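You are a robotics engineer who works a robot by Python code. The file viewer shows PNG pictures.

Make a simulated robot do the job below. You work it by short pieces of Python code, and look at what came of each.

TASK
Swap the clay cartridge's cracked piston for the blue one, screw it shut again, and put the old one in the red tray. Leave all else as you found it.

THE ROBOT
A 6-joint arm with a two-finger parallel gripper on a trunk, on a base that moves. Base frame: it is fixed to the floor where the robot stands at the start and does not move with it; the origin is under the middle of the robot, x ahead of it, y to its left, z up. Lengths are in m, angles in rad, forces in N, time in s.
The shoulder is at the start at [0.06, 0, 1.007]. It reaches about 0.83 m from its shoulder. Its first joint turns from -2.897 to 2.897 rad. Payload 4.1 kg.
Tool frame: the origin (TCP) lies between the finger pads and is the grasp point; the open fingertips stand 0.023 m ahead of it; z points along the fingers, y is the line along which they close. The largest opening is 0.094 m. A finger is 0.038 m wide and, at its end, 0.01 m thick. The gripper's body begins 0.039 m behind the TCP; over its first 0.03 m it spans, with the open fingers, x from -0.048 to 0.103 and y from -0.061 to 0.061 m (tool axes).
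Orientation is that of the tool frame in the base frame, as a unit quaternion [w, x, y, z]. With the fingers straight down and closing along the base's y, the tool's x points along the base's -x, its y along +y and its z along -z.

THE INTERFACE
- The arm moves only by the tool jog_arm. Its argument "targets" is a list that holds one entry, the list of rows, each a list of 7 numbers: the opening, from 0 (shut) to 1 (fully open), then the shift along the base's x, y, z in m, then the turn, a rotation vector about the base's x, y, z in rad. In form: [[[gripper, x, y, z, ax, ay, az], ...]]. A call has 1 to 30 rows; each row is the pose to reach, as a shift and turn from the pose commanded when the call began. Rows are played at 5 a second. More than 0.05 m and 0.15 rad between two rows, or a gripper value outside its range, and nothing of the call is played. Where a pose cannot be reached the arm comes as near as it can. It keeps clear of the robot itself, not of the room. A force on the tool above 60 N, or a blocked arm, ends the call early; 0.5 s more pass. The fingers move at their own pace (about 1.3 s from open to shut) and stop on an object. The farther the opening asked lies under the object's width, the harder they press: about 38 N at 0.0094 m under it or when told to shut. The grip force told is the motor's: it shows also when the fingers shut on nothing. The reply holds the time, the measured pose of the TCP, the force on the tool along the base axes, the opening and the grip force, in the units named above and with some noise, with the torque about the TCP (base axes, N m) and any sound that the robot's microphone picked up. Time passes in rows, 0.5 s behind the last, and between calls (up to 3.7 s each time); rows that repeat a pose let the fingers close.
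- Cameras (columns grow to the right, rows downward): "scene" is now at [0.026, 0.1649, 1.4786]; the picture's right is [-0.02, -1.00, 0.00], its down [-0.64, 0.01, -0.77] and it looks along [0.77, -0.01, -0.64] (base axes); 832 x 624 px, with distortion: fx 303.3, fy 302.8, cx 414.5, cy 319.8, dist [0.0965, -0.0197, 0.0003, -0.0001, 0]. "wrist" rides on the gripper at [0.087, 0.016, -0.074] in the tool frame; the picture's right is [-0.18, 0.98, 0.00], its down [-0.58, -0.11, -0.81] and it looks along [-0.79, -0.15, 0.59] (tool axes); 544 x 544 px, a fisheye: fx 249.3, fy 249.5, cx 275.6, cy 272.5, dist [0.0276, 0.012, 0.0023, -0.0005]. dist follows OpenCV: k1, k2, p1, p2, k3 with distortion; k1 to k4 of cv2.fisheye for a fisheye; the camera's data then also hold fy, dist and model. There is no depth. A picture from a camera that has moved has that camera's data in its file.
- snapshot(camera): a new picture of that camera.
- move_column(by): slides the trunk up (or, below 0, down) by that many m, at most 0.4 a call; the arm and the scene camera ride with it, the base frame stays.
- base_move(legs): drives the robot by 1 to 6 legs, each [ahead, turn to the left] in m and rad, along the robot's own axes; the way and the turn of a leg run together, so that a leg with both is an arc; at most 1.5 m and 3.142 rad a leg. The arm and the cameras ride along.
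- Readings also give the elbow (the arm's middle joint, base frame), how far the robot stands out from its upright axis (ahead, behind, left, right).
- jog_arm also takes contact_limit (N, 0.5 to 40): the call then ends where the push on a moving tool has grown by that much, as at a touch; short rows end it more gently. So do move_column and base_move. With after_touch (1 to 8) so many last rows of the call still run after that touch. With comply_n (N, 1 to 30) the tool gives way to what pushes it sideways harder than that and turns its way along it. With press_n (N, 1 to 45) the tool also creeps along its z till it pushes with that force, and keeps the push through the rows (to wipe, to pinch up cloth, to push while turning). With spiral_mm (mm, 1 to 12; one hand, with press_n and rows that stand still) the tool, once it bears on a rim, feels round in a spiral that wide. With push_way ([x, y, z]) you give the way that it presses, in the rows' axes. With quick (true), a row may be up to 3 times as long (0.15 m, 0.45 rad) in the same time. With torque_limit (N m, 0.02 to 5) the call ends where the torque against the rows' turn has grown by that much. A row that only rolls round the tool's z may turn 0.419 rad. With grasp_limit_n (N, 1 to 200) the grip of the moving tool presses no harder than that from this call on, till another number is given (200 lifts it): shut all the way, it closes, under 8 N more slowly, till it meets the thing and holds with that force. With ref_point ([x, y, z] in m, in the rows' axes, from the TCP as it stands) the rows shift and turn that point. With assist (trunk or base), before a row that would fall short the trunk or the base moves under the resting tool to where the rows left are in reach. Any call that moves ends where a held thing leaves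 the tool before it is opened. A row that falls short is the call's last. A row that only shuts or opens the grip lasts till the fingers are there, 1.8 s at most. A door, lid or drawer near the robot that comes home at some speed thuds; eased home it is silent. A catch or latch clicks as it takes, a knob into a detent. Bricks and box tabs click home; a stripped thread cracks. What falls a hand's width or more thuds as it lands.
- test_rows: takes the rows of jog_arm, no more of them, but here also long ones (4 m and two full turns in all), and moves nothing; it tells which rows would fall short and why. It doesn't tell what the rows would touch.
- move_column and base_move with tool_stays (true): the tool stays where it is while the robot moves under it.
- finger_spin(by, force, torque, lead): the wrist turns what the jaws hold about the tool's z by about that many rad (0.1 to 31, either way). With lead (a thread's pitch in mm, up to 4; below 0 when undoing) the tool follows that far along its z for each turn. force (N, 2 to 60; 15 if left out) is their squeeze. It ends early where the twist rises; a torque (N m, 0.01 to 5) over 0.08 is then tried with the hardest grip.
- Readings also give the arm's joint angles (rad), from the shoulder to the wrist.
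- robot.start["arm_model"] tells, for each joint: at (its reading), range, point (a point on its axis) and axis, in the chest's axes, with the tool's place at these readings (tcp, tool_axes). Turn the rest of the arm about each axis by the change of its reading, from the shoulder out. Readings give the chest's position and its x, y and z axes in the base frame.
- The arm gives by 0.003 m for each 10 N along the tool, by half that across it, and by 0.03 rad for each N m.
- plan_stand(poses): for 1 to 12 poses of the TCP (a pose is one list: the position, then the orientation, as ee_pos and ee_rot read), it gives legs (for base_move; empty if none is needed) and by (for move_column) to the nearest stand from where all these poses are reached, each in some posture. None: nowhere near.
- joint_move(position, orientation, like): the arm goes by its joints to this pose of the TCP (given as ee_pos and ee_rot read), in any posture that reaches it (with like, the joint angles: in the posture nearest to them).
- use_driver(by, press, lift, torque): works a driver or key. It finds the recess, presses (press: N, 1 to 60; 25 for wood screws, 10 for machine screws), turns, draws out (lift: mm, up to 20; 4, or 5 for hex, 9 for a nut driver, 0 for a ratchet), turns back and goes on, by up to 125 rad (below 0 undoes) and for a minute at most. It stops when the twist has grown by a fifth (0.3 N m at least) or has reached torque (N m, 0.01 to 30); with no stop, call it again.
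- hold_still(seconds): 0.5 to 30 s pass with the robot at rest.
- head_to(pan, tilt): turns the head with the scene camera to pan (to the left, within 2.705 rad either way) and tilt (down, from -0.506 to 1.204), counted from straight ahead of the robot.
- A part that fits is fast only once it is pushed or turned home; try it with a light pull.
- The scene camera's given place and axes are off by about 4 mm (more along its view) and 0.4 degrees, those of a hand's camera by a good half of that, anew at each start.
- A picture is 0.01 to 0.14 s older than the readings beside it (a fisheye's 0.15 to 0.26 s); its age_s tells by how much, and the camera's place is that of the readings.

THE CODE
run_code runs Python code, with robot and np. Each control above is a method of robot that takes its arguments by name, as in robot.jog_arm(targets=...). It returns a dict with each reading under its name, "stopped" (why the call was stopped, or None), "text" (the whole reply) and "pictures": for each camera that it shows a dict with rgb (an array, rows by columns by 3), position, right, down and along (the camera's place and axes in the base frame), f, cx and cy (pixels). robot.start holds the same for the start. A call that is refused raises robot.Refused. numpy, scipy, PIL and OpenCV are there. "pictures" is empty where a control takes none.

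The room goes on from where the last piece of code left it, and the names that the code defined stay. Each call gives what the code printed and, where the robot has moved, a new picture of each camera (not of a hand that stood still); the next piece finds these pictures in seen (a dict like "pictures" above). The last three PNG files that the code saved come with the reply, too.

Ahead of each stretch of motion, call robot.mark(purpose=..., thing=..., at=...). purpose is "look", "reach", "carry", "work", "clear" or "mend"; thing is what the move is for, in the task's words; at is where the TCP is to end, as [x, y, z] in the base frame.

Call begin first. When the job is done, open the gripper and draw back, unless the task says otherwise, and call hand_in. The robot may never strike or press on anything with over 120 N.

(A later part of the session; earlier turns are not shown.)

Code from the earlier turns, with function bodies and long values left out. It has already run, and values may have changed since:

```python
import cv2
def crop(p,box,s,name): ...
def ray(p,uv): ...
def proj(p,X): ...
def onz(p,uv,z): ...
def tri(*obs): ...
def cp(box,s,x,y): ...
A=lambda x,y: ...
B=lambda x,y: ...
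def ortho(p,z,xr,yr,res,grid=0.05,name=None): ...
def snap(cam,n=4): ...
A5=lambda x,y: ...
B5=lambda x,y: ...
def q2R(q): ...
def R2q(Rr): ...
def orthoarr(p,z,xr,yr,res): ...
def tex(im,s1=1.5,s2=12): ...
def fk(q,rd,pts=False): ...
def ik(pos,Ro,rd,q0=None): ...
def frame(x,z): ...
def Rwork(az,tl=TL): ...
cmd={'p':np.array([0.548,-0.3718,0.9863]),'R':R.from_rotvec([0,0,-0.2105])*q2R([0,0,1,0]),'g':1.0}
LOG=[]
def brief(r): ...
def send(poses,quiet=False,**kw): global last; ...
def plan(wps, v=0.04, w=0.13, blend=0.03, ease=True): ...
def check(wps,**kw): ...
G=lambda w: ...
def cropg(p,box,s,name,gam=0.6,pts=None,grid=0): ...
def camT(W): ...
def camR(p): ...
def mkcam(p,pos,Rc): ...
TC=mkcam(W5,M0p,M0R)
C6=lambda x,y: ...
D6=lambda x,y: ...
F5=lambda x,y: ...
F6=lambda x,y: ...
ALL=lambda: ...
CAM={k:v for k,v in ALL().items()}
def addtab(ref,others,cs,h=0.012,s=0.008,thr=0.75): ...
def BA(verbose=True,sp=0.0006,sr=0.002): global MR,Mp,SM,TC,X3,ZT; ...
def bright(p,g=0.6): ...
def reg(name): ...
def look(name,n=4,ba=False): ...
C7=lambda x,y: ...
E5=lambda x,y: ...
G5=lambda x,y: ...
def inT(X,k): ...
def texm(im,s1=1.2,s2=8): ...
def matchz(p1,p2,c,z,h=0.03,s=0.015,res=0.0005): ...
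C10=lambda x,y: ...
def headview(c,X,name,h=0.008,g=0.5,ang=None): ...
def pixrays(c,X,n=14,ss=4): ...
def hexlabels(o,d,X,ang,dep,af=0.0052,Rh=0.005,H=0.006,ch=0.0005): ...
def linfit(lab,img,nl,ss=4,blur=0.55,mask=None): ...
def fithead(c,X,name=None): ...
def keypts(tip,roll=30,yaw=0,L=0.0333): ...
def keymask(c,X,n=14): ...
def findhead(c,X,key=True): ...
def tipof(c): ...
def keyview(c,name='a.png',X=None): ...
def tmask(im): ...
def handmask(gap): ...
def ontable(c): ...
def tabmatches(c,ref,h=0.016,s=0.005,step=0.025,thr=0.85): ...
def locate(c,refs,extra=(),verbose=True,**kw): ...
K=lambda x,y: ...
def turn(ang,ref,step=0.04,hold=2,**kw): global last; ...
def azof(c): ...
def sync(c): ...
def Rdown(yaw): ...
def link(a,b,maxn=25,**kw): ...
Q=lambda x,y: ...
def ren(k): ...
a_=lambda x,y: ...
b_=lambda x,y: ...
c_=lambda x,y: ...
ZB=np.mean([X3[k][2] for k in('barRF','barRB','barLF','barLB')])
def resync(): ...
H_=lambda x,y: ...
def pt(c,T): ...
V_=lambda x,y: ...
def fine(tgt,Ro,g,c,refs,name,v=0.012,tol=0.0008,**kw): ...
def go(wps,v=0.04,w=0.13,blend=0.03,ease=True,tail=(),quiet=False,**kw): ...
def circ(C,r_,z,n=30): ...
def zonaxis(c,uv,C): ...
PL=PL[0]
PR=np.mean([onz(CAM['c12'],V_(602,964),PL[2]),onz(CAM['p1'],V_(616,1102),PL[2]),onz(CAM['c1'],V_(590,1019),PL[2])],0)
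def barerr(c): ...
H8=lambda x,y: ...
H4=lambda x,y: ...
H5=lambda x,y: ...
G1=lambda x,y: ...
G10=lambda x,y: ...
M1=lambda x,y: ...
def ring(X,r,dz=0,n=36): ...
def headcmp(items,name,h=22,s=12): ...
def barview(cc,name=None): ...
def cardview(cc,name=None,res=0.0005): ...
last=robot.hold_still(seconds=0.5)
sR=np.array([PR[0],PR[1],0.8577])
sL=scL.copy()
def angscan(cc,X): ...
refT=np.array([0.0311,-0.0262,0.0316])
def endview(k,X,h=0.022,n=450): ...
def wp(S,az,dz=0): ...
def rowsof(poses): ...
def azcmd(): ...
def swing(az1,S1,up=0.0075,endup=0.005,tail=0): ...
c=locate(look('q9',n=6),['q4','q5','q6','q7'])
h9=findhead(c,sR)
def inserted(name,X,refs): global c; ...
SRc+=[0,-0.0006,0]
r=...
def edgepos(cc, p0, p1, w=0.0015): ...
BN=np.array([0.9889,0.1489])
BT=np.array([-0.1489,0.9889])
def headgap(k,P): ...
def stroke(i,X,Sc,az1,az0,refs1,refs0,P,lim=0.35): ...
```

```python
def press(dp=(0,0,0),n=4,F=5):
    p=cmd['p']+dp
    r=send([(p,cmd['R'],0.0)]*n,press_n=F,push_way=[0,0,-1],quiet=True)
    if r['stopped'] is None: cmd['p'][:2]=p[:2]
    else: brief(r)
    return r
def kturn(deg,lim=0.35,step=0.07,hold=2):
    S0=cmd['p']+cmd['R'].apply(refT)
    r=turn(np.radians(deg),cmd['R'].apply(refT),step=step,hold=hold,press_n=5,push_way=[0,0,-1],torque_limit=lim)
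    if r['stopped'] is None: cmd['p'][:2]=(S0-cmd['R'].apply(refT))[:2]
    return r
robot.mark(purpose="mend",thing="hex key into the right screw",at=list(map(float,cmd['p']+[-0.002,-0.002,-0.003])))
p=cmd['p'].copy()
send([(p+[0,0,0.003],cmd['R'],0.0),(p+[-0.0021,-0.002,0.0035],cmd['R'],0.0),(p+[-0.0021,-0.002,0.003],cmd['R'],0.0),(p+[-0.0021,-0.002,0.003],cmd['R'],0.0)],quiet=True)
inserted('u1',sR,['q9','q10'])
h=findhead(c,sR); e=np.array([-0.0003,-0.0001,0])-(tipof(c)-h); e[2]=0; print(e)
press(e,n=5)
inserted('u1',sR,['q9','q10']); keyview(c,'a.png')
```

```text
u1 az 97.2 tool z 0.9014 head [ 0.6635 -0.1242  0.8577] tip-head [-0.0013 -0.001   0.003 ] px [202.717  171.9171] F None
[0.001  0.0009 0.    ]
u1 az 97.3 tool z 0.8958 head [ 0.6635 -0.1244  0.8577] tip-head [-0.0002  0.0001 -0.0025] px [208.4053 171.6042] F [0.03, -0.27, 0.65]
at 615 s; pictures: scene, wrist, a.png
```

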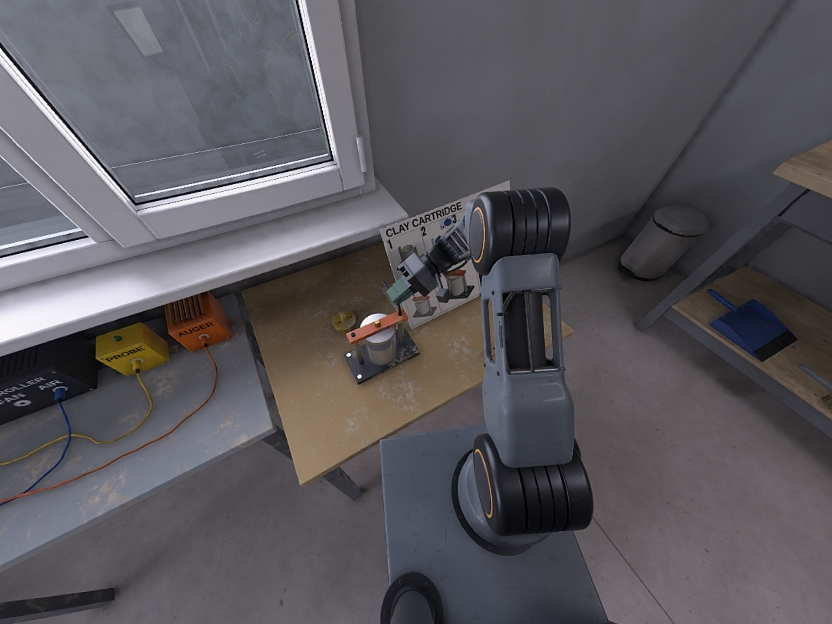

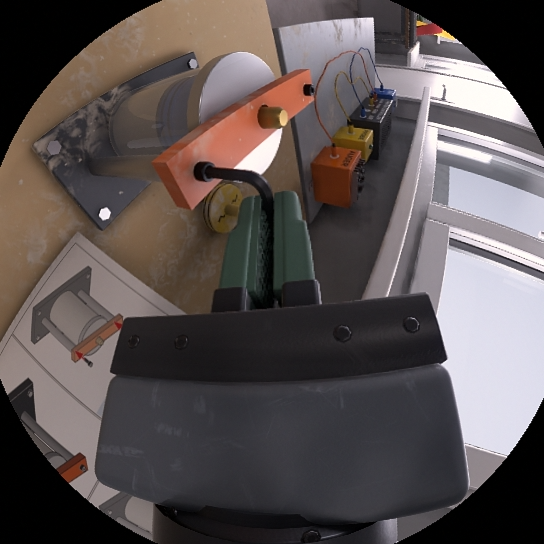

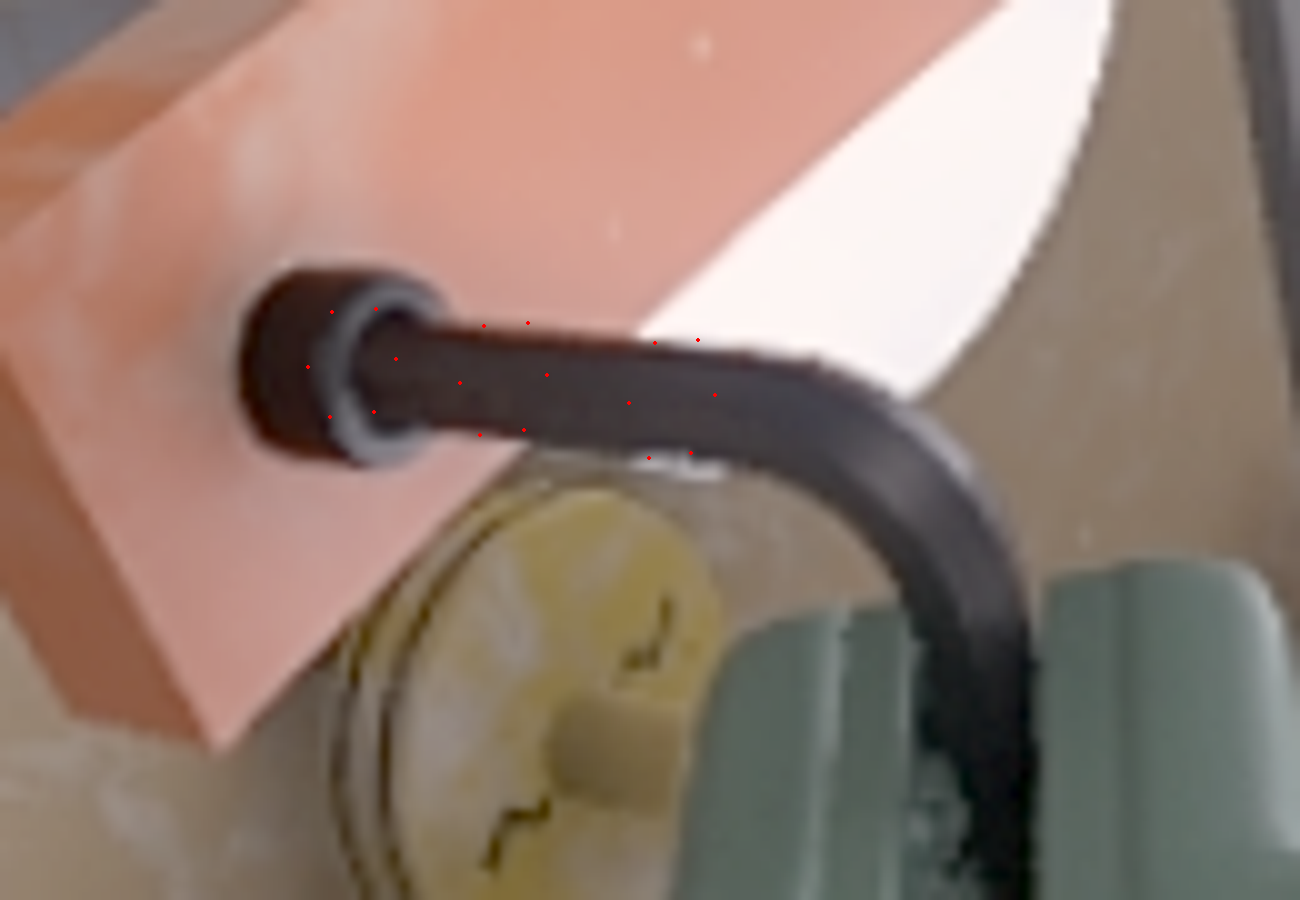

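```python
robot.mark(purpose="work",thing="right screw, with the hex key",at=list(map(float,wp(sR,33)[0])))
def stroke(i,X,az1,az0,refs1,refs0,P,lim=0.35,aim=(-0.0003,0.0)):
    Sc=cmd['p']+cmd['R'].apply(refT)
    r=swing(az1,Sc,up=0.009,endup=0.0072,tail=1)
    if r['stopped']: brief(r); return False
    inserted('u%d'%i,X,refs1); e=np.r_[aim,0]-(tipof(c)-findhead(c,X)); e[2]=0
    press(0.8*e,n=6)
    if not inserted('u%d'%i,X,refs1): return False
    r=kturn(az0-az1,lim)
    inserted('v%d'%i,X,refs0); headgap('v%d'%i,P)
    return r['stopped'] is None
r=kturn(-64); inserted('v1',sR,['q8','q11']); headgap('v1',PR)
if r['stopped'] is None: print(stroke(2,sR,97,33,['q9','q10'],['q8','q11'],PR))
keyview(c,'a.png')
```

```text
time_s: 619.0 | ee_pos: [0.6734, -0.1581, 0.8957] | ee_rot: [0.216, 0.363, 0.786, 0.452] | ft_force: [2.9, 1.0, -0.7] | torque: [-0.05, -0.13, 0.04] | finger_gap: 0.0039 | gripper_force: 38.0 | joint angles: [0.093, 0.41, 0.0, 2.325, 1.883, 0.871, -1.134] | joints allow a turn about the tool's z of: [4.014, -1.745] | chest position: [0.1866, -0.1474, 1.0061] | stopped in row 16: the torque grew by the amount asked; the commanded pose is now the measured one
stopped stopped in row 16: the torque grew by the amount asked; the commanded pose is now the measured one torque about tip [-0.0648 -0.0149  0.1431]
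v1 az 40.3 tool z 0.8958 head [ 0.6639 -0.1245  0.8577] tip-head [ 0.0004  0.0001 -0.003 ] px [208.5725 171.4996] F None
v1 head base edge -4.66  bar near -15.31 far 13.05  head-bar -3.53  slope 0.94
at 619 s; pictures: scene, wrist, a.png
```

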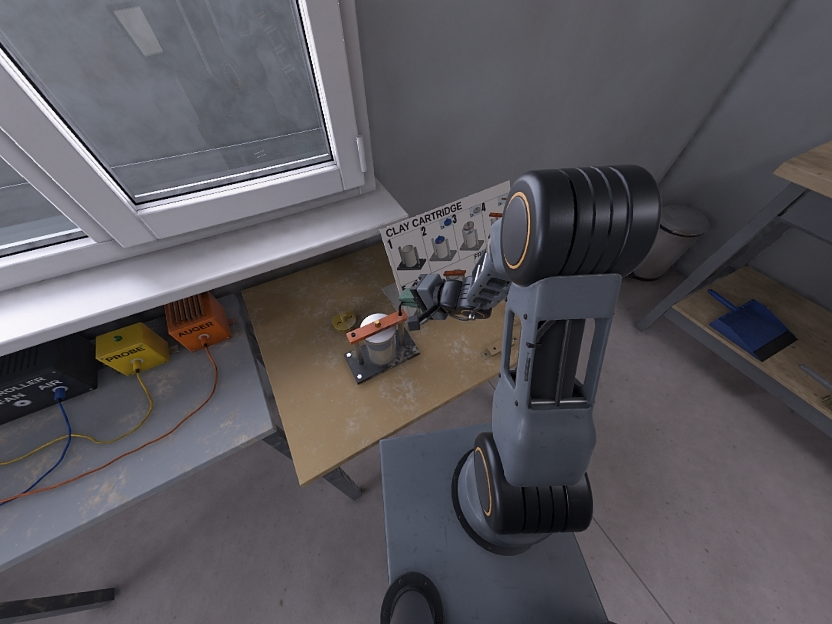

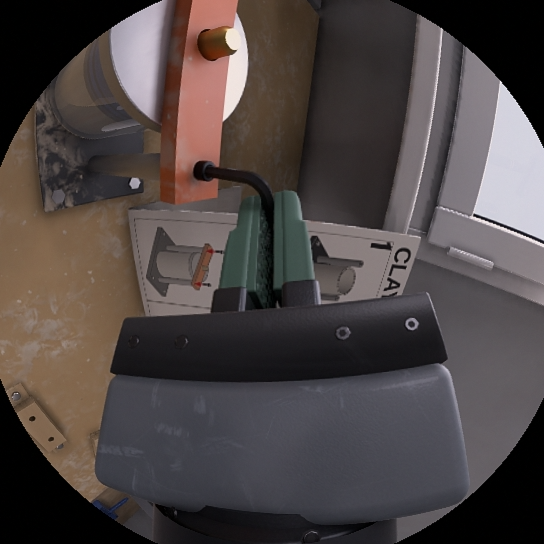

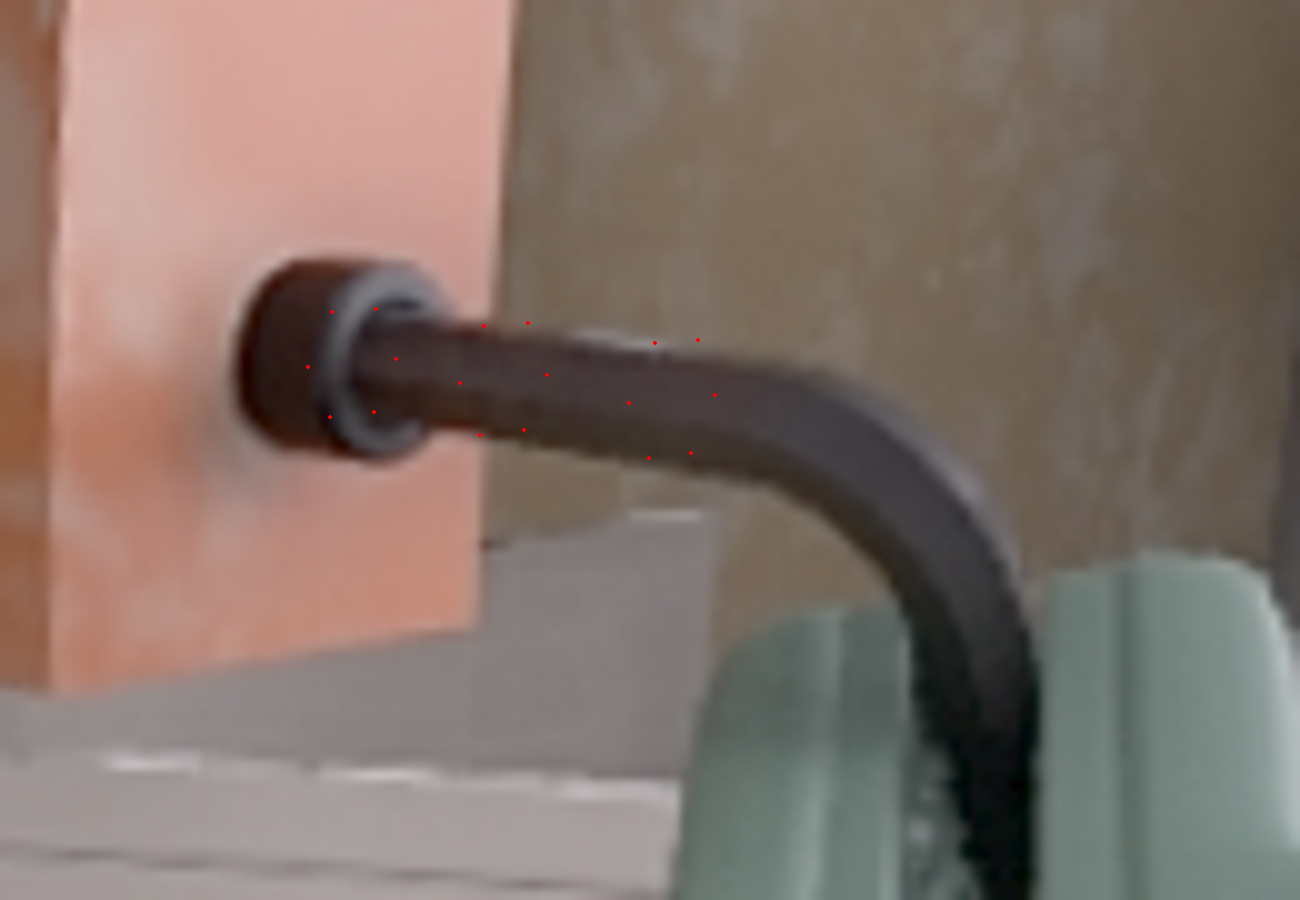

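```python
r=kturn(-8,lim=0.3,step=0.015,hold=1); inserted('v2',sR,['v1','q11']); headgap('v2',PR)
keyview(c,'a.png')
```

```text
time_s: 620.2 | ee_pos: [0.6733, -0.1574, 0.8953] | ee_rot: [0.223, 0.367, 0.784, 0.449] | ft_force: [0.8, -0.1, 1.0] | torque: [-0.07, -0.13, 0.18] | finger_gap: 0.0039 | gripper_force: 37.7 | joint angles: [0.089, 0.407, 0.0, 2.335, 1.915, 0.867, -1.155] | joints allow a turn about the tool's z of: [4.014, -1.745] | chest position: [0.1865, -0.1474, 1.0061] | stopped in row 4: the torque grew by the amount asked; the commanded pose is now the measured one
stopped stopped in row 4: the torque grew by the amount asked; the commanded pose is now the measured one torque about tip [-0.0997 -0.1031  0.2065]
v2 az 39.3 tool z 0.8962 head [ 0.6643 -0.1246  0.8577] tip-head [ 0.0004  0.0003 -0.0027] px [208.1073 171.7812] F None
v2 head base edge -4.19  bar near -14.85 far 13.37  head-bar -3.45  slope 0.94
at 620 s; pictures: scene, wrist, a.png
```

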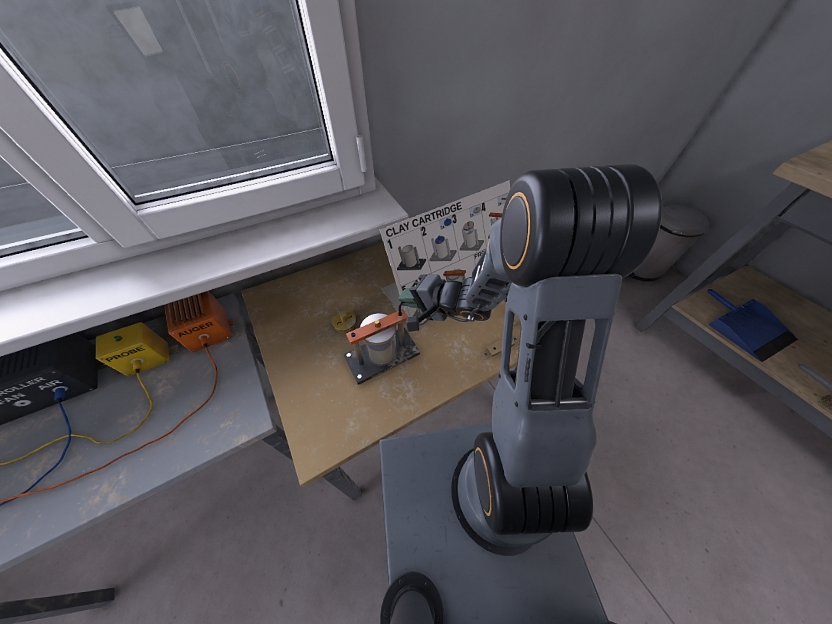

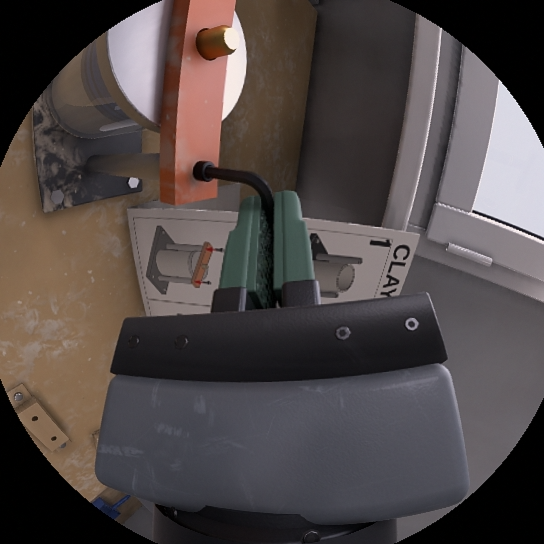

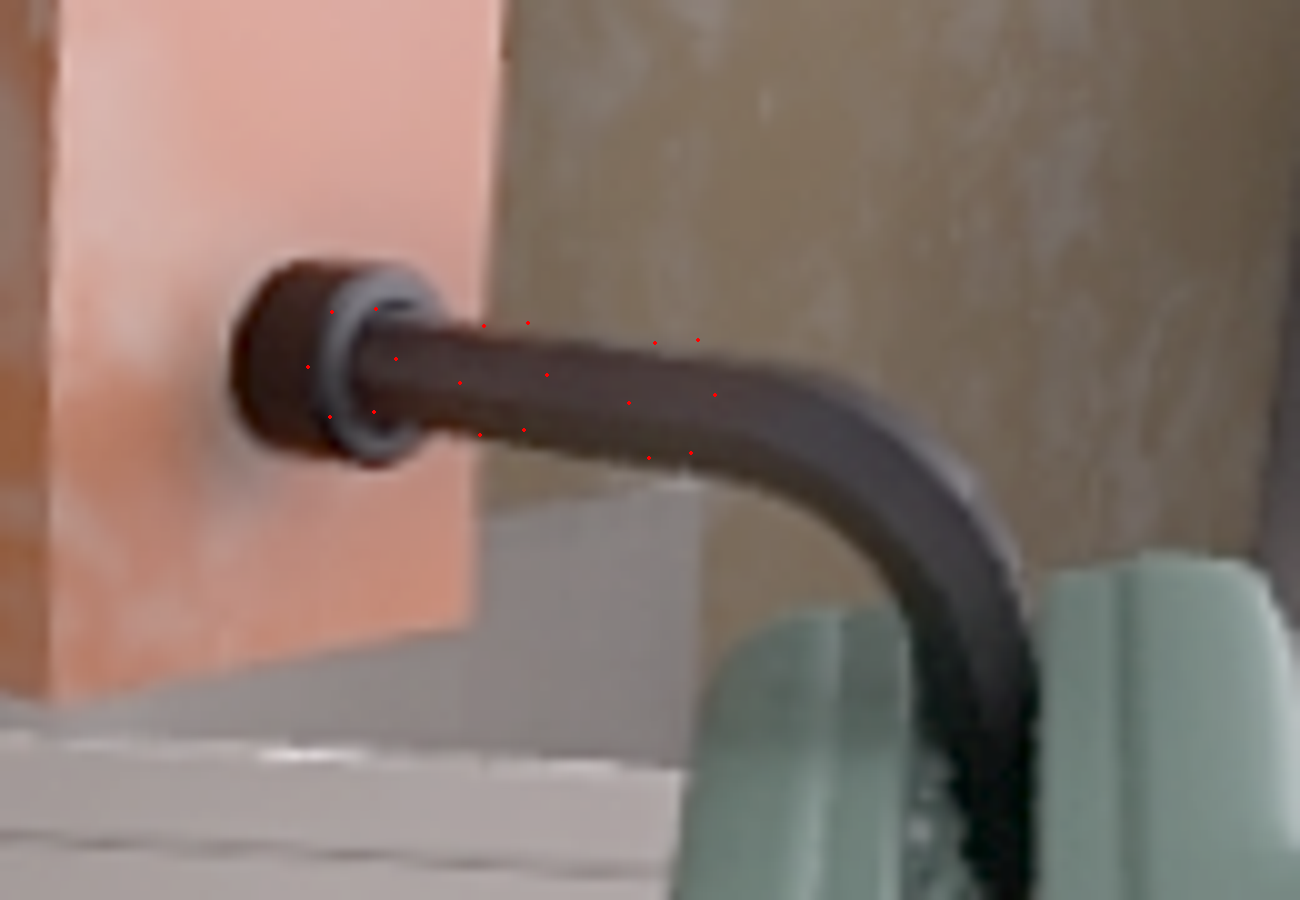

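```python
for uv in[(122,320),(110,372),(97,475),(105,500),(430,294),(447,362),(470,485)]:
    d=ray(TC,uv); print(uv,[(TC['position']+d*(x-TC['position'][0])/d[0]).round(3) for x in(0.03,0.04,0.048)])
S0=cmd['p']+cmd['R'].apply(refT); az0=azcmd(); print(S0,az0)
```

```text
(122, 320) [array([ 0.03 , -0.043, -0.043]), array([ 0.04 , -0.032, -0.048]), array([ 0.048, -0.023, -0.052])]
(110, 372) [array([ 0.03 , -0.042, -0.06 ]), array([ 0.04 , -0.031, -0.062]), array([ 0.048, -0.023, -0.063])]
(97, 475) [array([ 0.03 , -0.04 , -0.088]), array([ 0.04 , -0.03 , -0.085]), array([ 0.048, -0.021, -0.083])]
(105, 500) [array([ 0.03 , -0.036, -0.094]), array([ 0.04 , -0.027, -0.09 ]), array([ 0.048, -0.019, -0.086])]
(430, 294) [array([ 0.03 ,  0.045, -0.043]), array([ 0.04 ,  0.04 , -0.048]), array([ 0.048,  0.036, -0.052])]
(447, 362) [array([ 0.03 ,  0.044, -0.06 ]), array([ 0.04 ,  0.039, -0.062]), array([ 0.048,  0.035, -0.064])]
(470, 485) [array([ 0.03 ,  0.045, -0.087]), array([ 0.04 ,  0.039, -0.084]), array([ 0.048,  0.035, -0.082])]
[ 0.6653 -0.1248  0.8562] 39.16384630268838
at 620 s; pictures: none, as the robot has not moved
```

```python
pL,RL=wp(sL,83,0.018)
robot.mark(purpose="carry",thing="hex key to the left screw",at=list(map(float,pL)))
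a=wp(S0,az0+2.5,0.001); b=wp(S0,az0+4,0.020)
go([(a[0],a[1],None),(b[0],b[1],None),(pL+[0,0,0.002],RL,None),(pL,None,None)],v=0.025,w=0.1,blend=0.008,tail=[0,0,0])
c=locate(look('w1',n=8),['k6','k12','k11','q4']); CAM['w1']=c
hL=findhead(c,sL); print(hL,tipof(c)-hL,azof(c))
keyview(c,'a.png',hL); headview(c,hL,'b.png')
```

```text
time_s: 623.1 | ee_pos: [0.6726, -0.021, 0.9128] | ee_rot: [0.028, 0.054, 0.864, 0.499] | ft_force: [-0.8, -0.1, 0.4] | mean force: [-0.16, -0.05, -0.38] | torque: [-0.01, 0.01, -0.01] | finger_gap: 0.0039 | gripper_force: 37.8 | joint angles: [-0.176, 0.525, 0.0, 2.012, 1.318, 1.1, -0.876] | joints allow a turn about the tool's z of: [3.84, -2.094] | chest position: [0.1865, -0.1474, 1.0061]
stopped: None  meas-cmd [-0.0013 -0.0017 -0.0014] [0.0006 0.0055 0.0005]
locate n 41 inl 27 med 0.22 corr [ 0.0003  0.002   0.0012 -0.0031  0.0009  0.0019] sd [0.0003 0.0003 0.0003] tool-cmd [-0.001   0.0001  0.0008]
[ 0.646  -0.0005  0.8577] [-0.0026 -0.0009  0.0166] 83.10828744149055
at 623 s; pictures: scene, wrist, a.png, b.png
```

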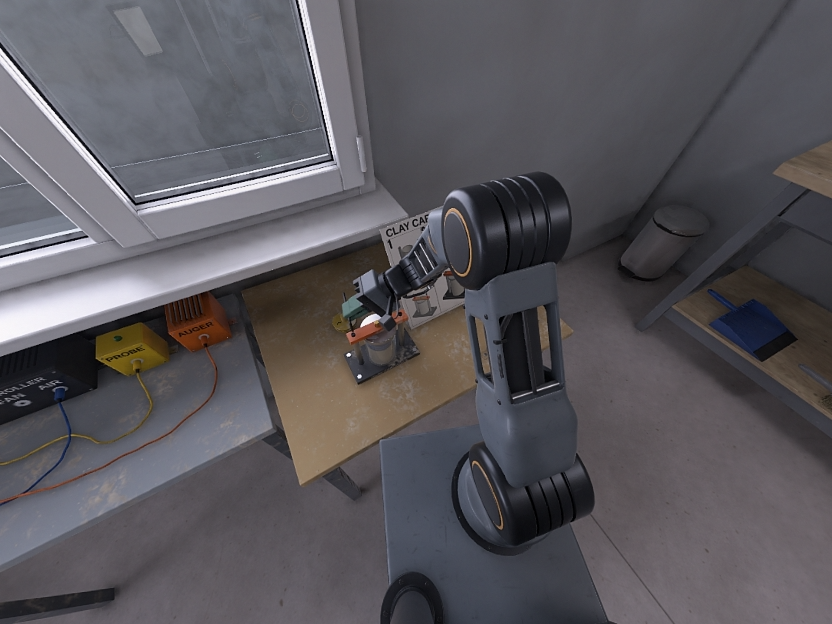

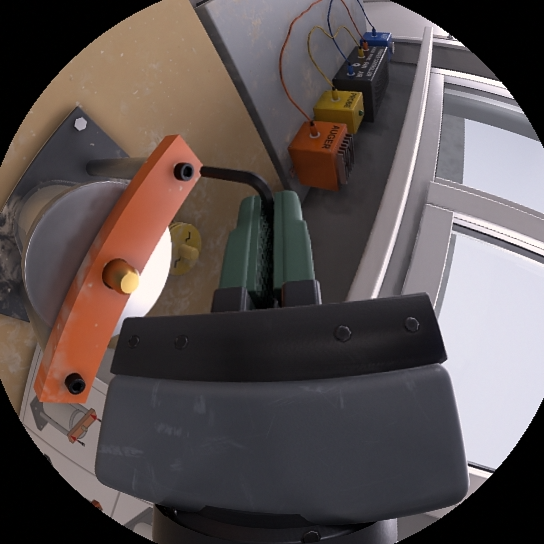

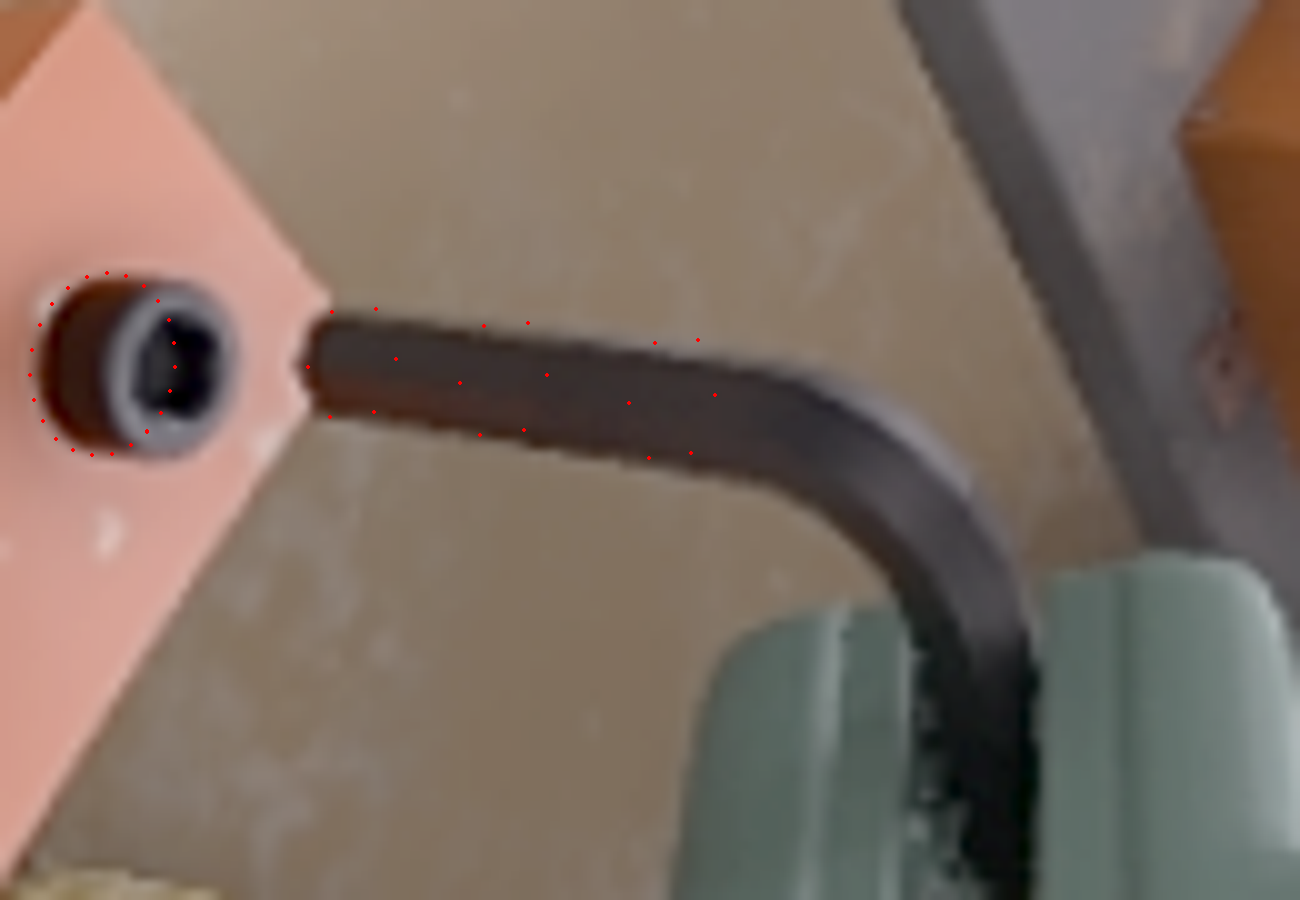

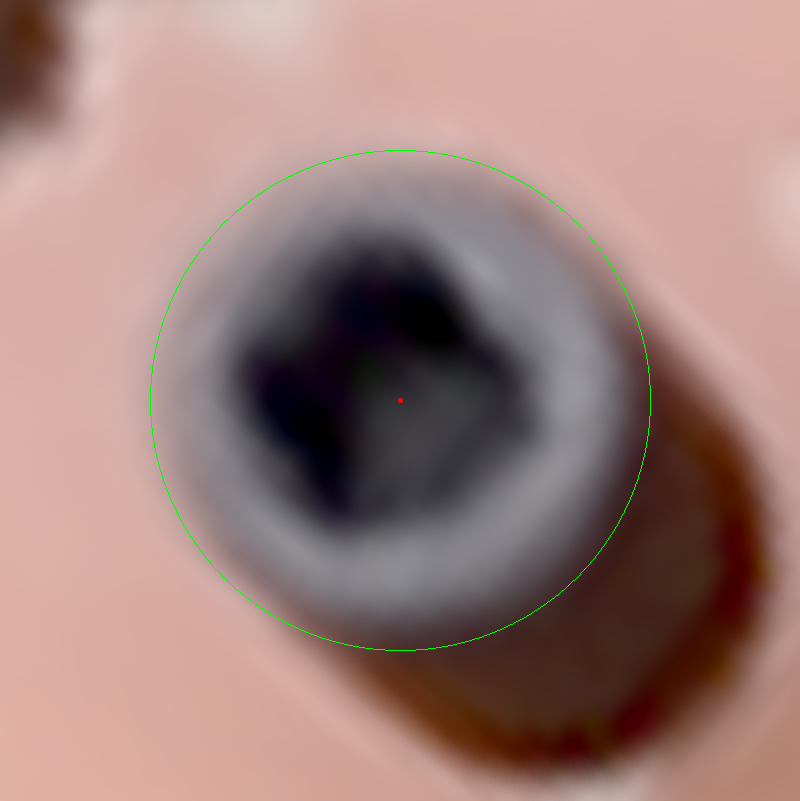

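```python
sL=np.array([0.6455,-0.0013,0.8583]); aimL=np.array([0.0001,0.0003,0])
robot.mark(purpose="work",thing="left screw, with the hex key",at=list(map(float,wp(sL,45)[0])))
hL=findhead(c,sL)
go([(cmd['p']+(hL+aimL+[0,0,0.003]-tipof(c)),None,None)],v=0.008,tail=[0,0],quiet=True)
inserted('w2',sL,['w1']); e=aimL-(tipof(c)-findhead(c,sL)); e[2]=0; print(e)
keyview(c,'b.png')
if np.linalg.norm(e)<0.002:
    press(0.8*e,n=7); inserted('w3',sL,['w1','w2'])
keyview(c,'a.png')
```

```text
w2 az 83.0 tool z 0.9022 head [ 0.6454 -0.0009  0.8583] tip-head [0.0007 0.0016 0.0032] px [197.6703 171.4827] F [-0.29, 0.08, -0.36]
[-0.0006 -0.0013  0.    ]
w3 az 83.0 tool z 0.8980 head [ 0.6457 -0.0008  0.8583] tip-head [ 0.0006  0.0007 -0.0008] px [204.5312 170.9508] F [0.17, 0.37, 2.86]
at 626 s; pictures: scene, wrist, b.png, a.png
```

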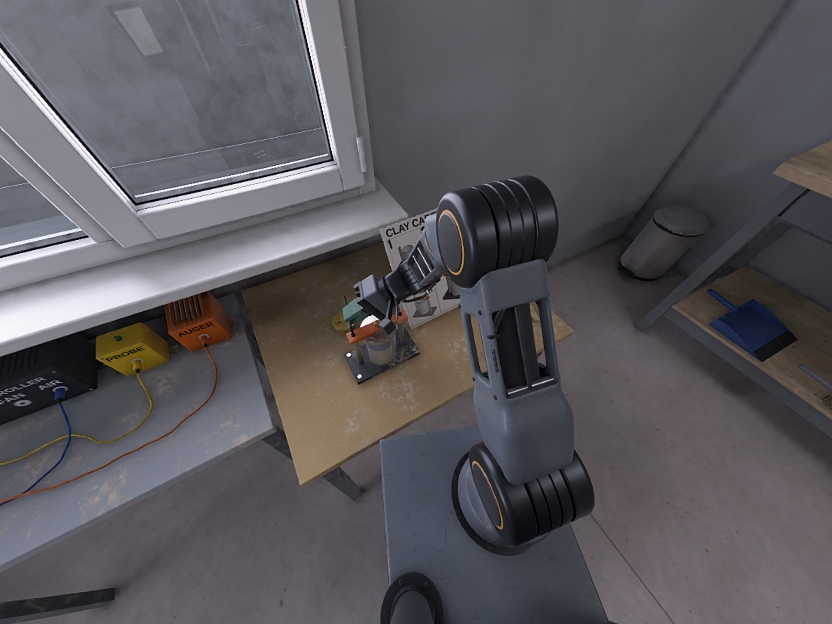

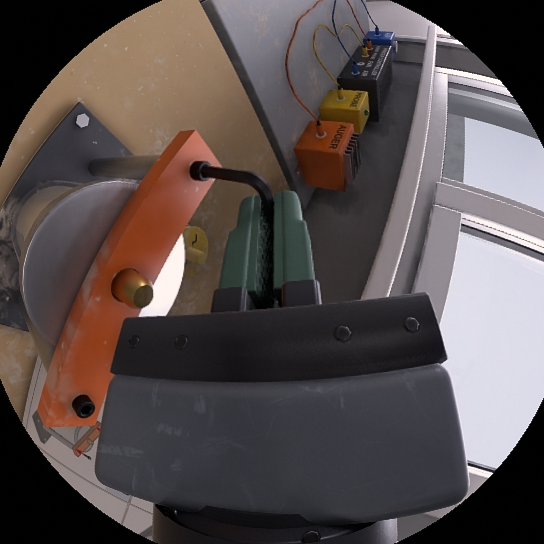

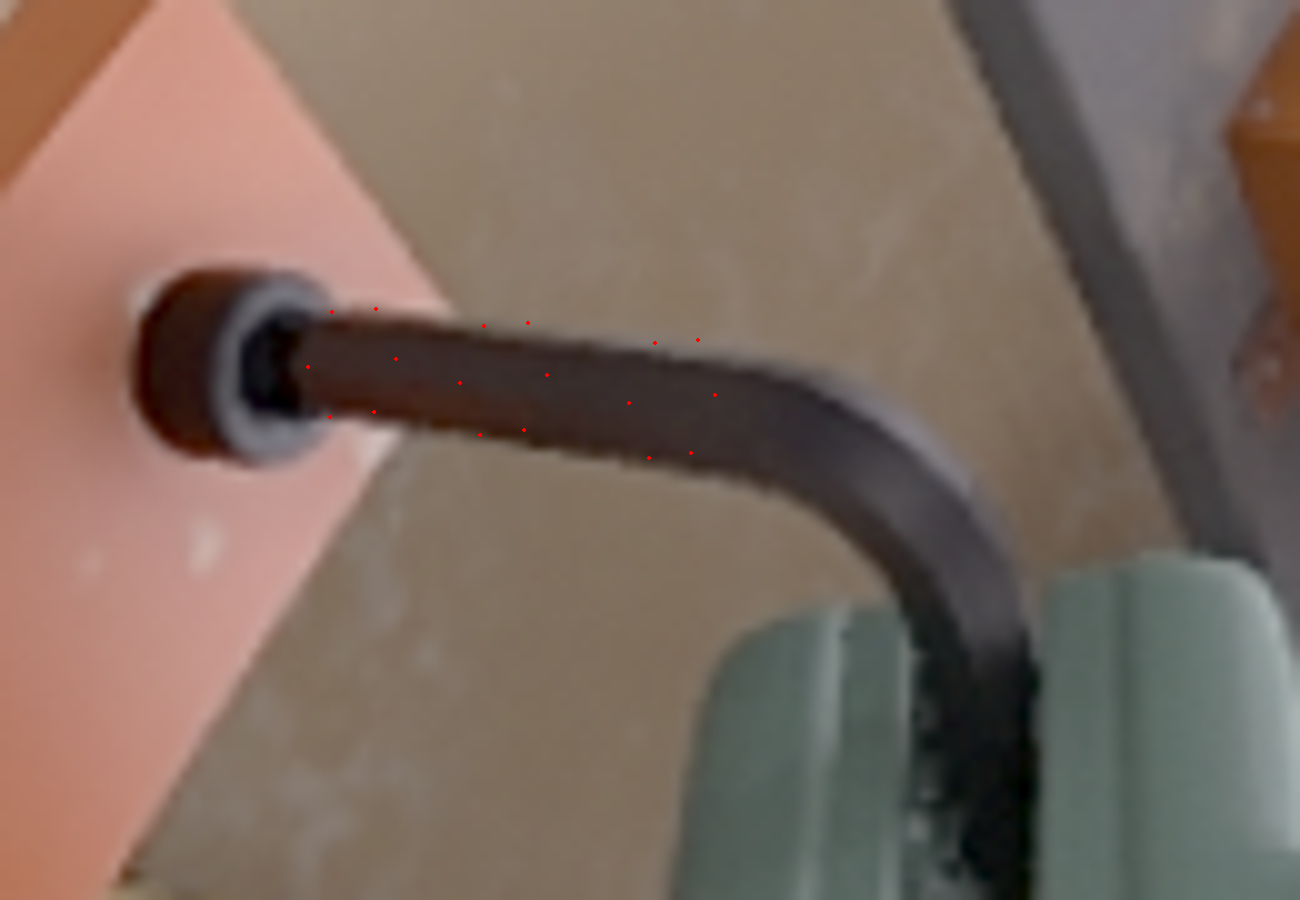

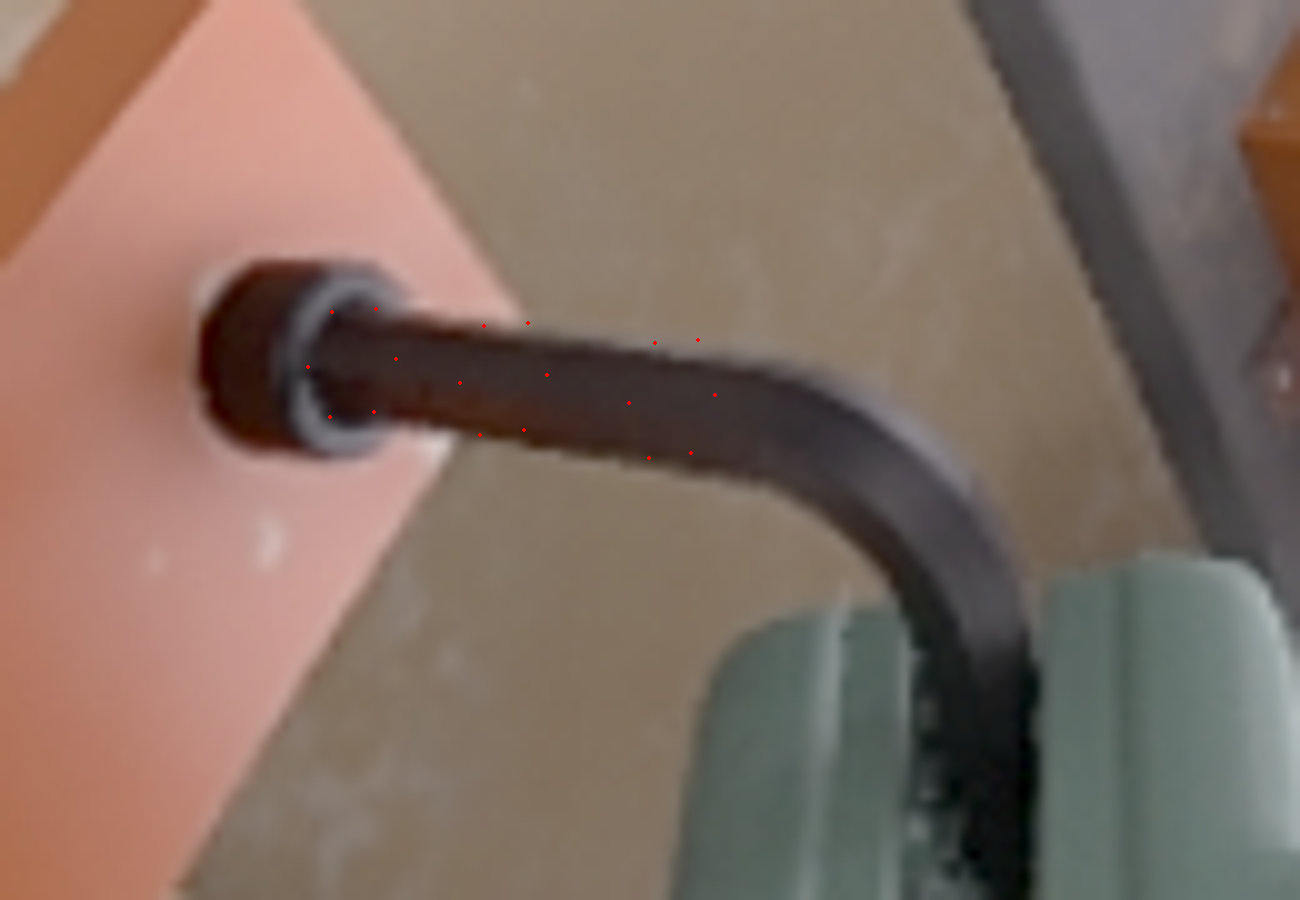

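```python
refT=np.array([0.0313,-0.0265,0.0312])
r=kturn(-12,step=0.03); inserted('w4',sL,['w1','w2','k11']); keyview(c,'a.png')
```

```text
time_s: 628.0 | ee_pos: [0.6719, -0.0268, 0.8947] | ee_rot: [0.08, 0.145, 0.852, 0.496] | ft_force: [0.9, 1.3, 3.3] | mean force: [0.5, 1.25, 4.89] | torque: [0.15, 0.09, -0.06] | finger_gap: 0.0039 | gripper_force: 38.1 | joint angles: [-0.176, 0.508, 0.0, 2.135, 1.553, 0.984, -0.981] | joints allow a turn about the tool's z of: [3.84, -1.92] | chest position: [0.1863, -0.1474, 1.0061]
stopped None torque about tip [-0.0117 -0.0135 -0.017 ]
w4 az 71.1 tool z 0.8970 head [ 0.6455 -0.0012  0.8583] tip-head [ 0.0012  0.0008 -0.0018] px [205.2535 170.9747] F [0.5, 1.25, 4.89]
at 628 s; pictures: scene, wrist, a.png
```

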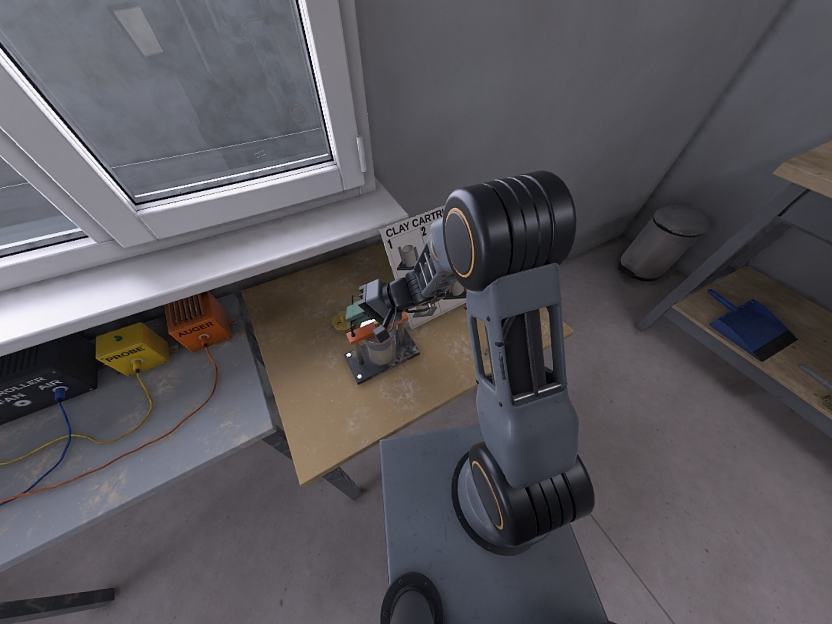

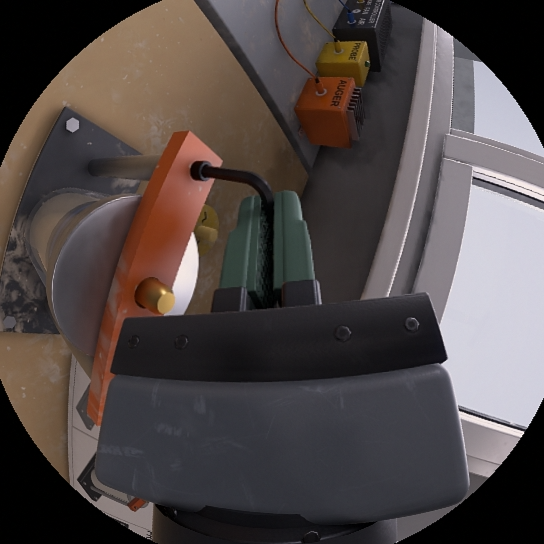

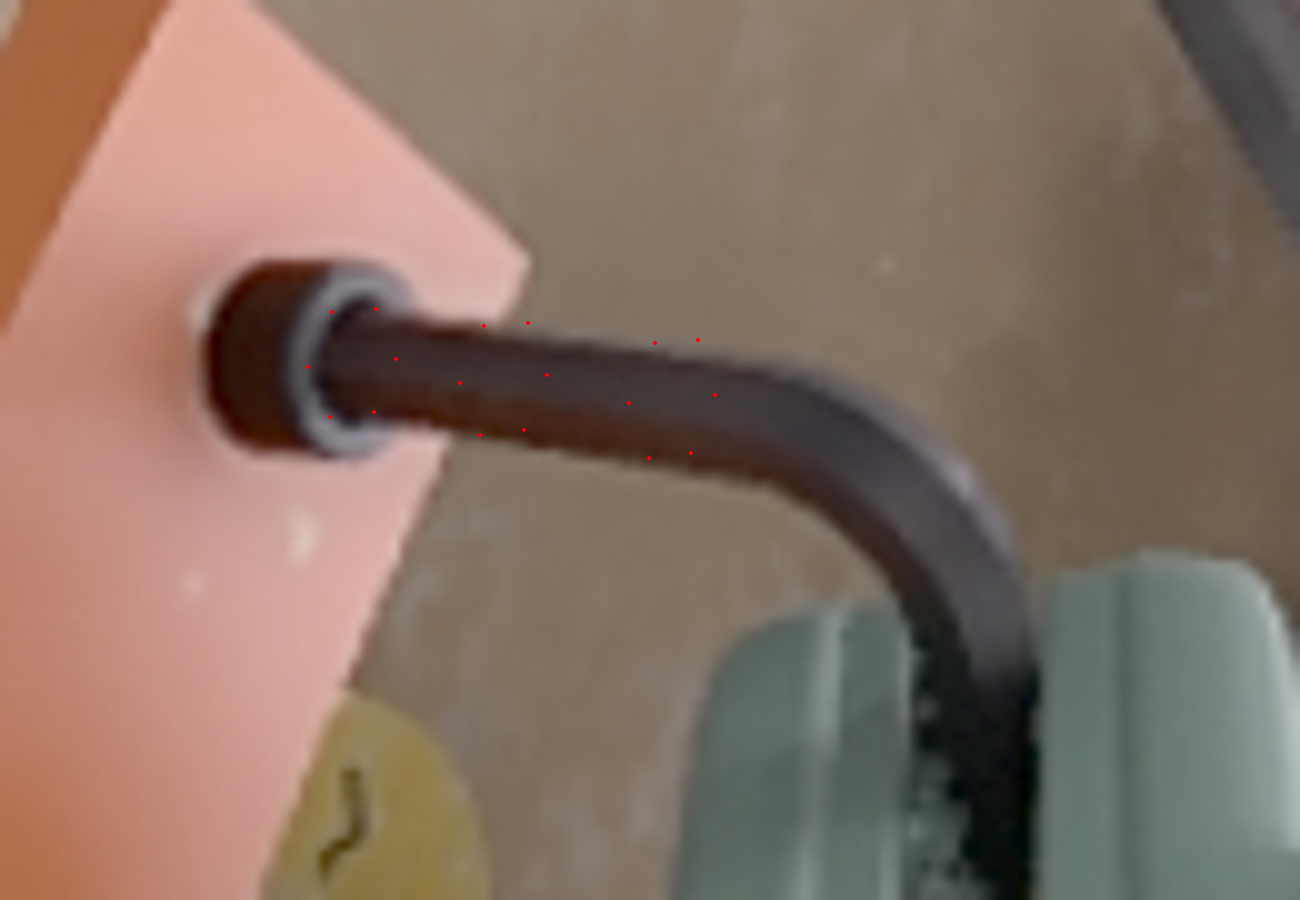

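```python
refT=np.array([0.0315,-0.0268,0.0307])
r=kturn(-29,step=0.04); inserted('w5',sL,['w4','k10','k11']); keyview(c,'a.png')
for k in('k7','k9','k10','w5'): headgap(k,PL)
print(inT(findhead(c,sL),'w5'))
```

```text
time_s: 630.1 | ee_pos: [0.6649, -0.031, 0.8941] | ee_rot: [0.144, 0.244, 0.829, 0.482] | ft_force: [2.0, -0.1, 1.2] | torque: [0.03, -0.01, 0.02] | finger_gap: 0.0039 | gripper_force: 37.9 | joint angles: [-0.208, 0.435, 0.0, 2.285, 1.871, 0.871, -1.107] | joints allow a turn about the tool's z of: [4.014, -1.92] | chest position: [0.1864, -0.1474, 1.006] | stopped in row 8: the torque grew by the amount asked; the commanded pose is now the measured one
stopped stopped in row 8: the torque grew by the amount asked; the commanded pose is now the measured one torque about tip [-0.0048  0.0536  0.0833]
w5 az 57.3 tool z 0.8954 head [ 0.6459 -0.0013  0.8583] tip-head [ 0.0014  0.0009 -0.0035] px [207.5926 171.7999] F None
k7 head base edge -4.95  bar near -14.16 far 13.92  head-bar -4.83  slope 0.87
k9 head base edge -3.81  bar near -13.22 far 15.16  head-bar -4.78  slope 0.85
k10 head base edge -3.70  bar near -13.15 far 15.20  head-bar -4.73  slope 0.89
w5 head base edge -3.50  bar near -13.79 far 14.39  head-bar -3.79  slope 0.90
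[ 0.0319 -0.0258  0.0297]
at 630 s; pictures: scene, wrist, a.png
```

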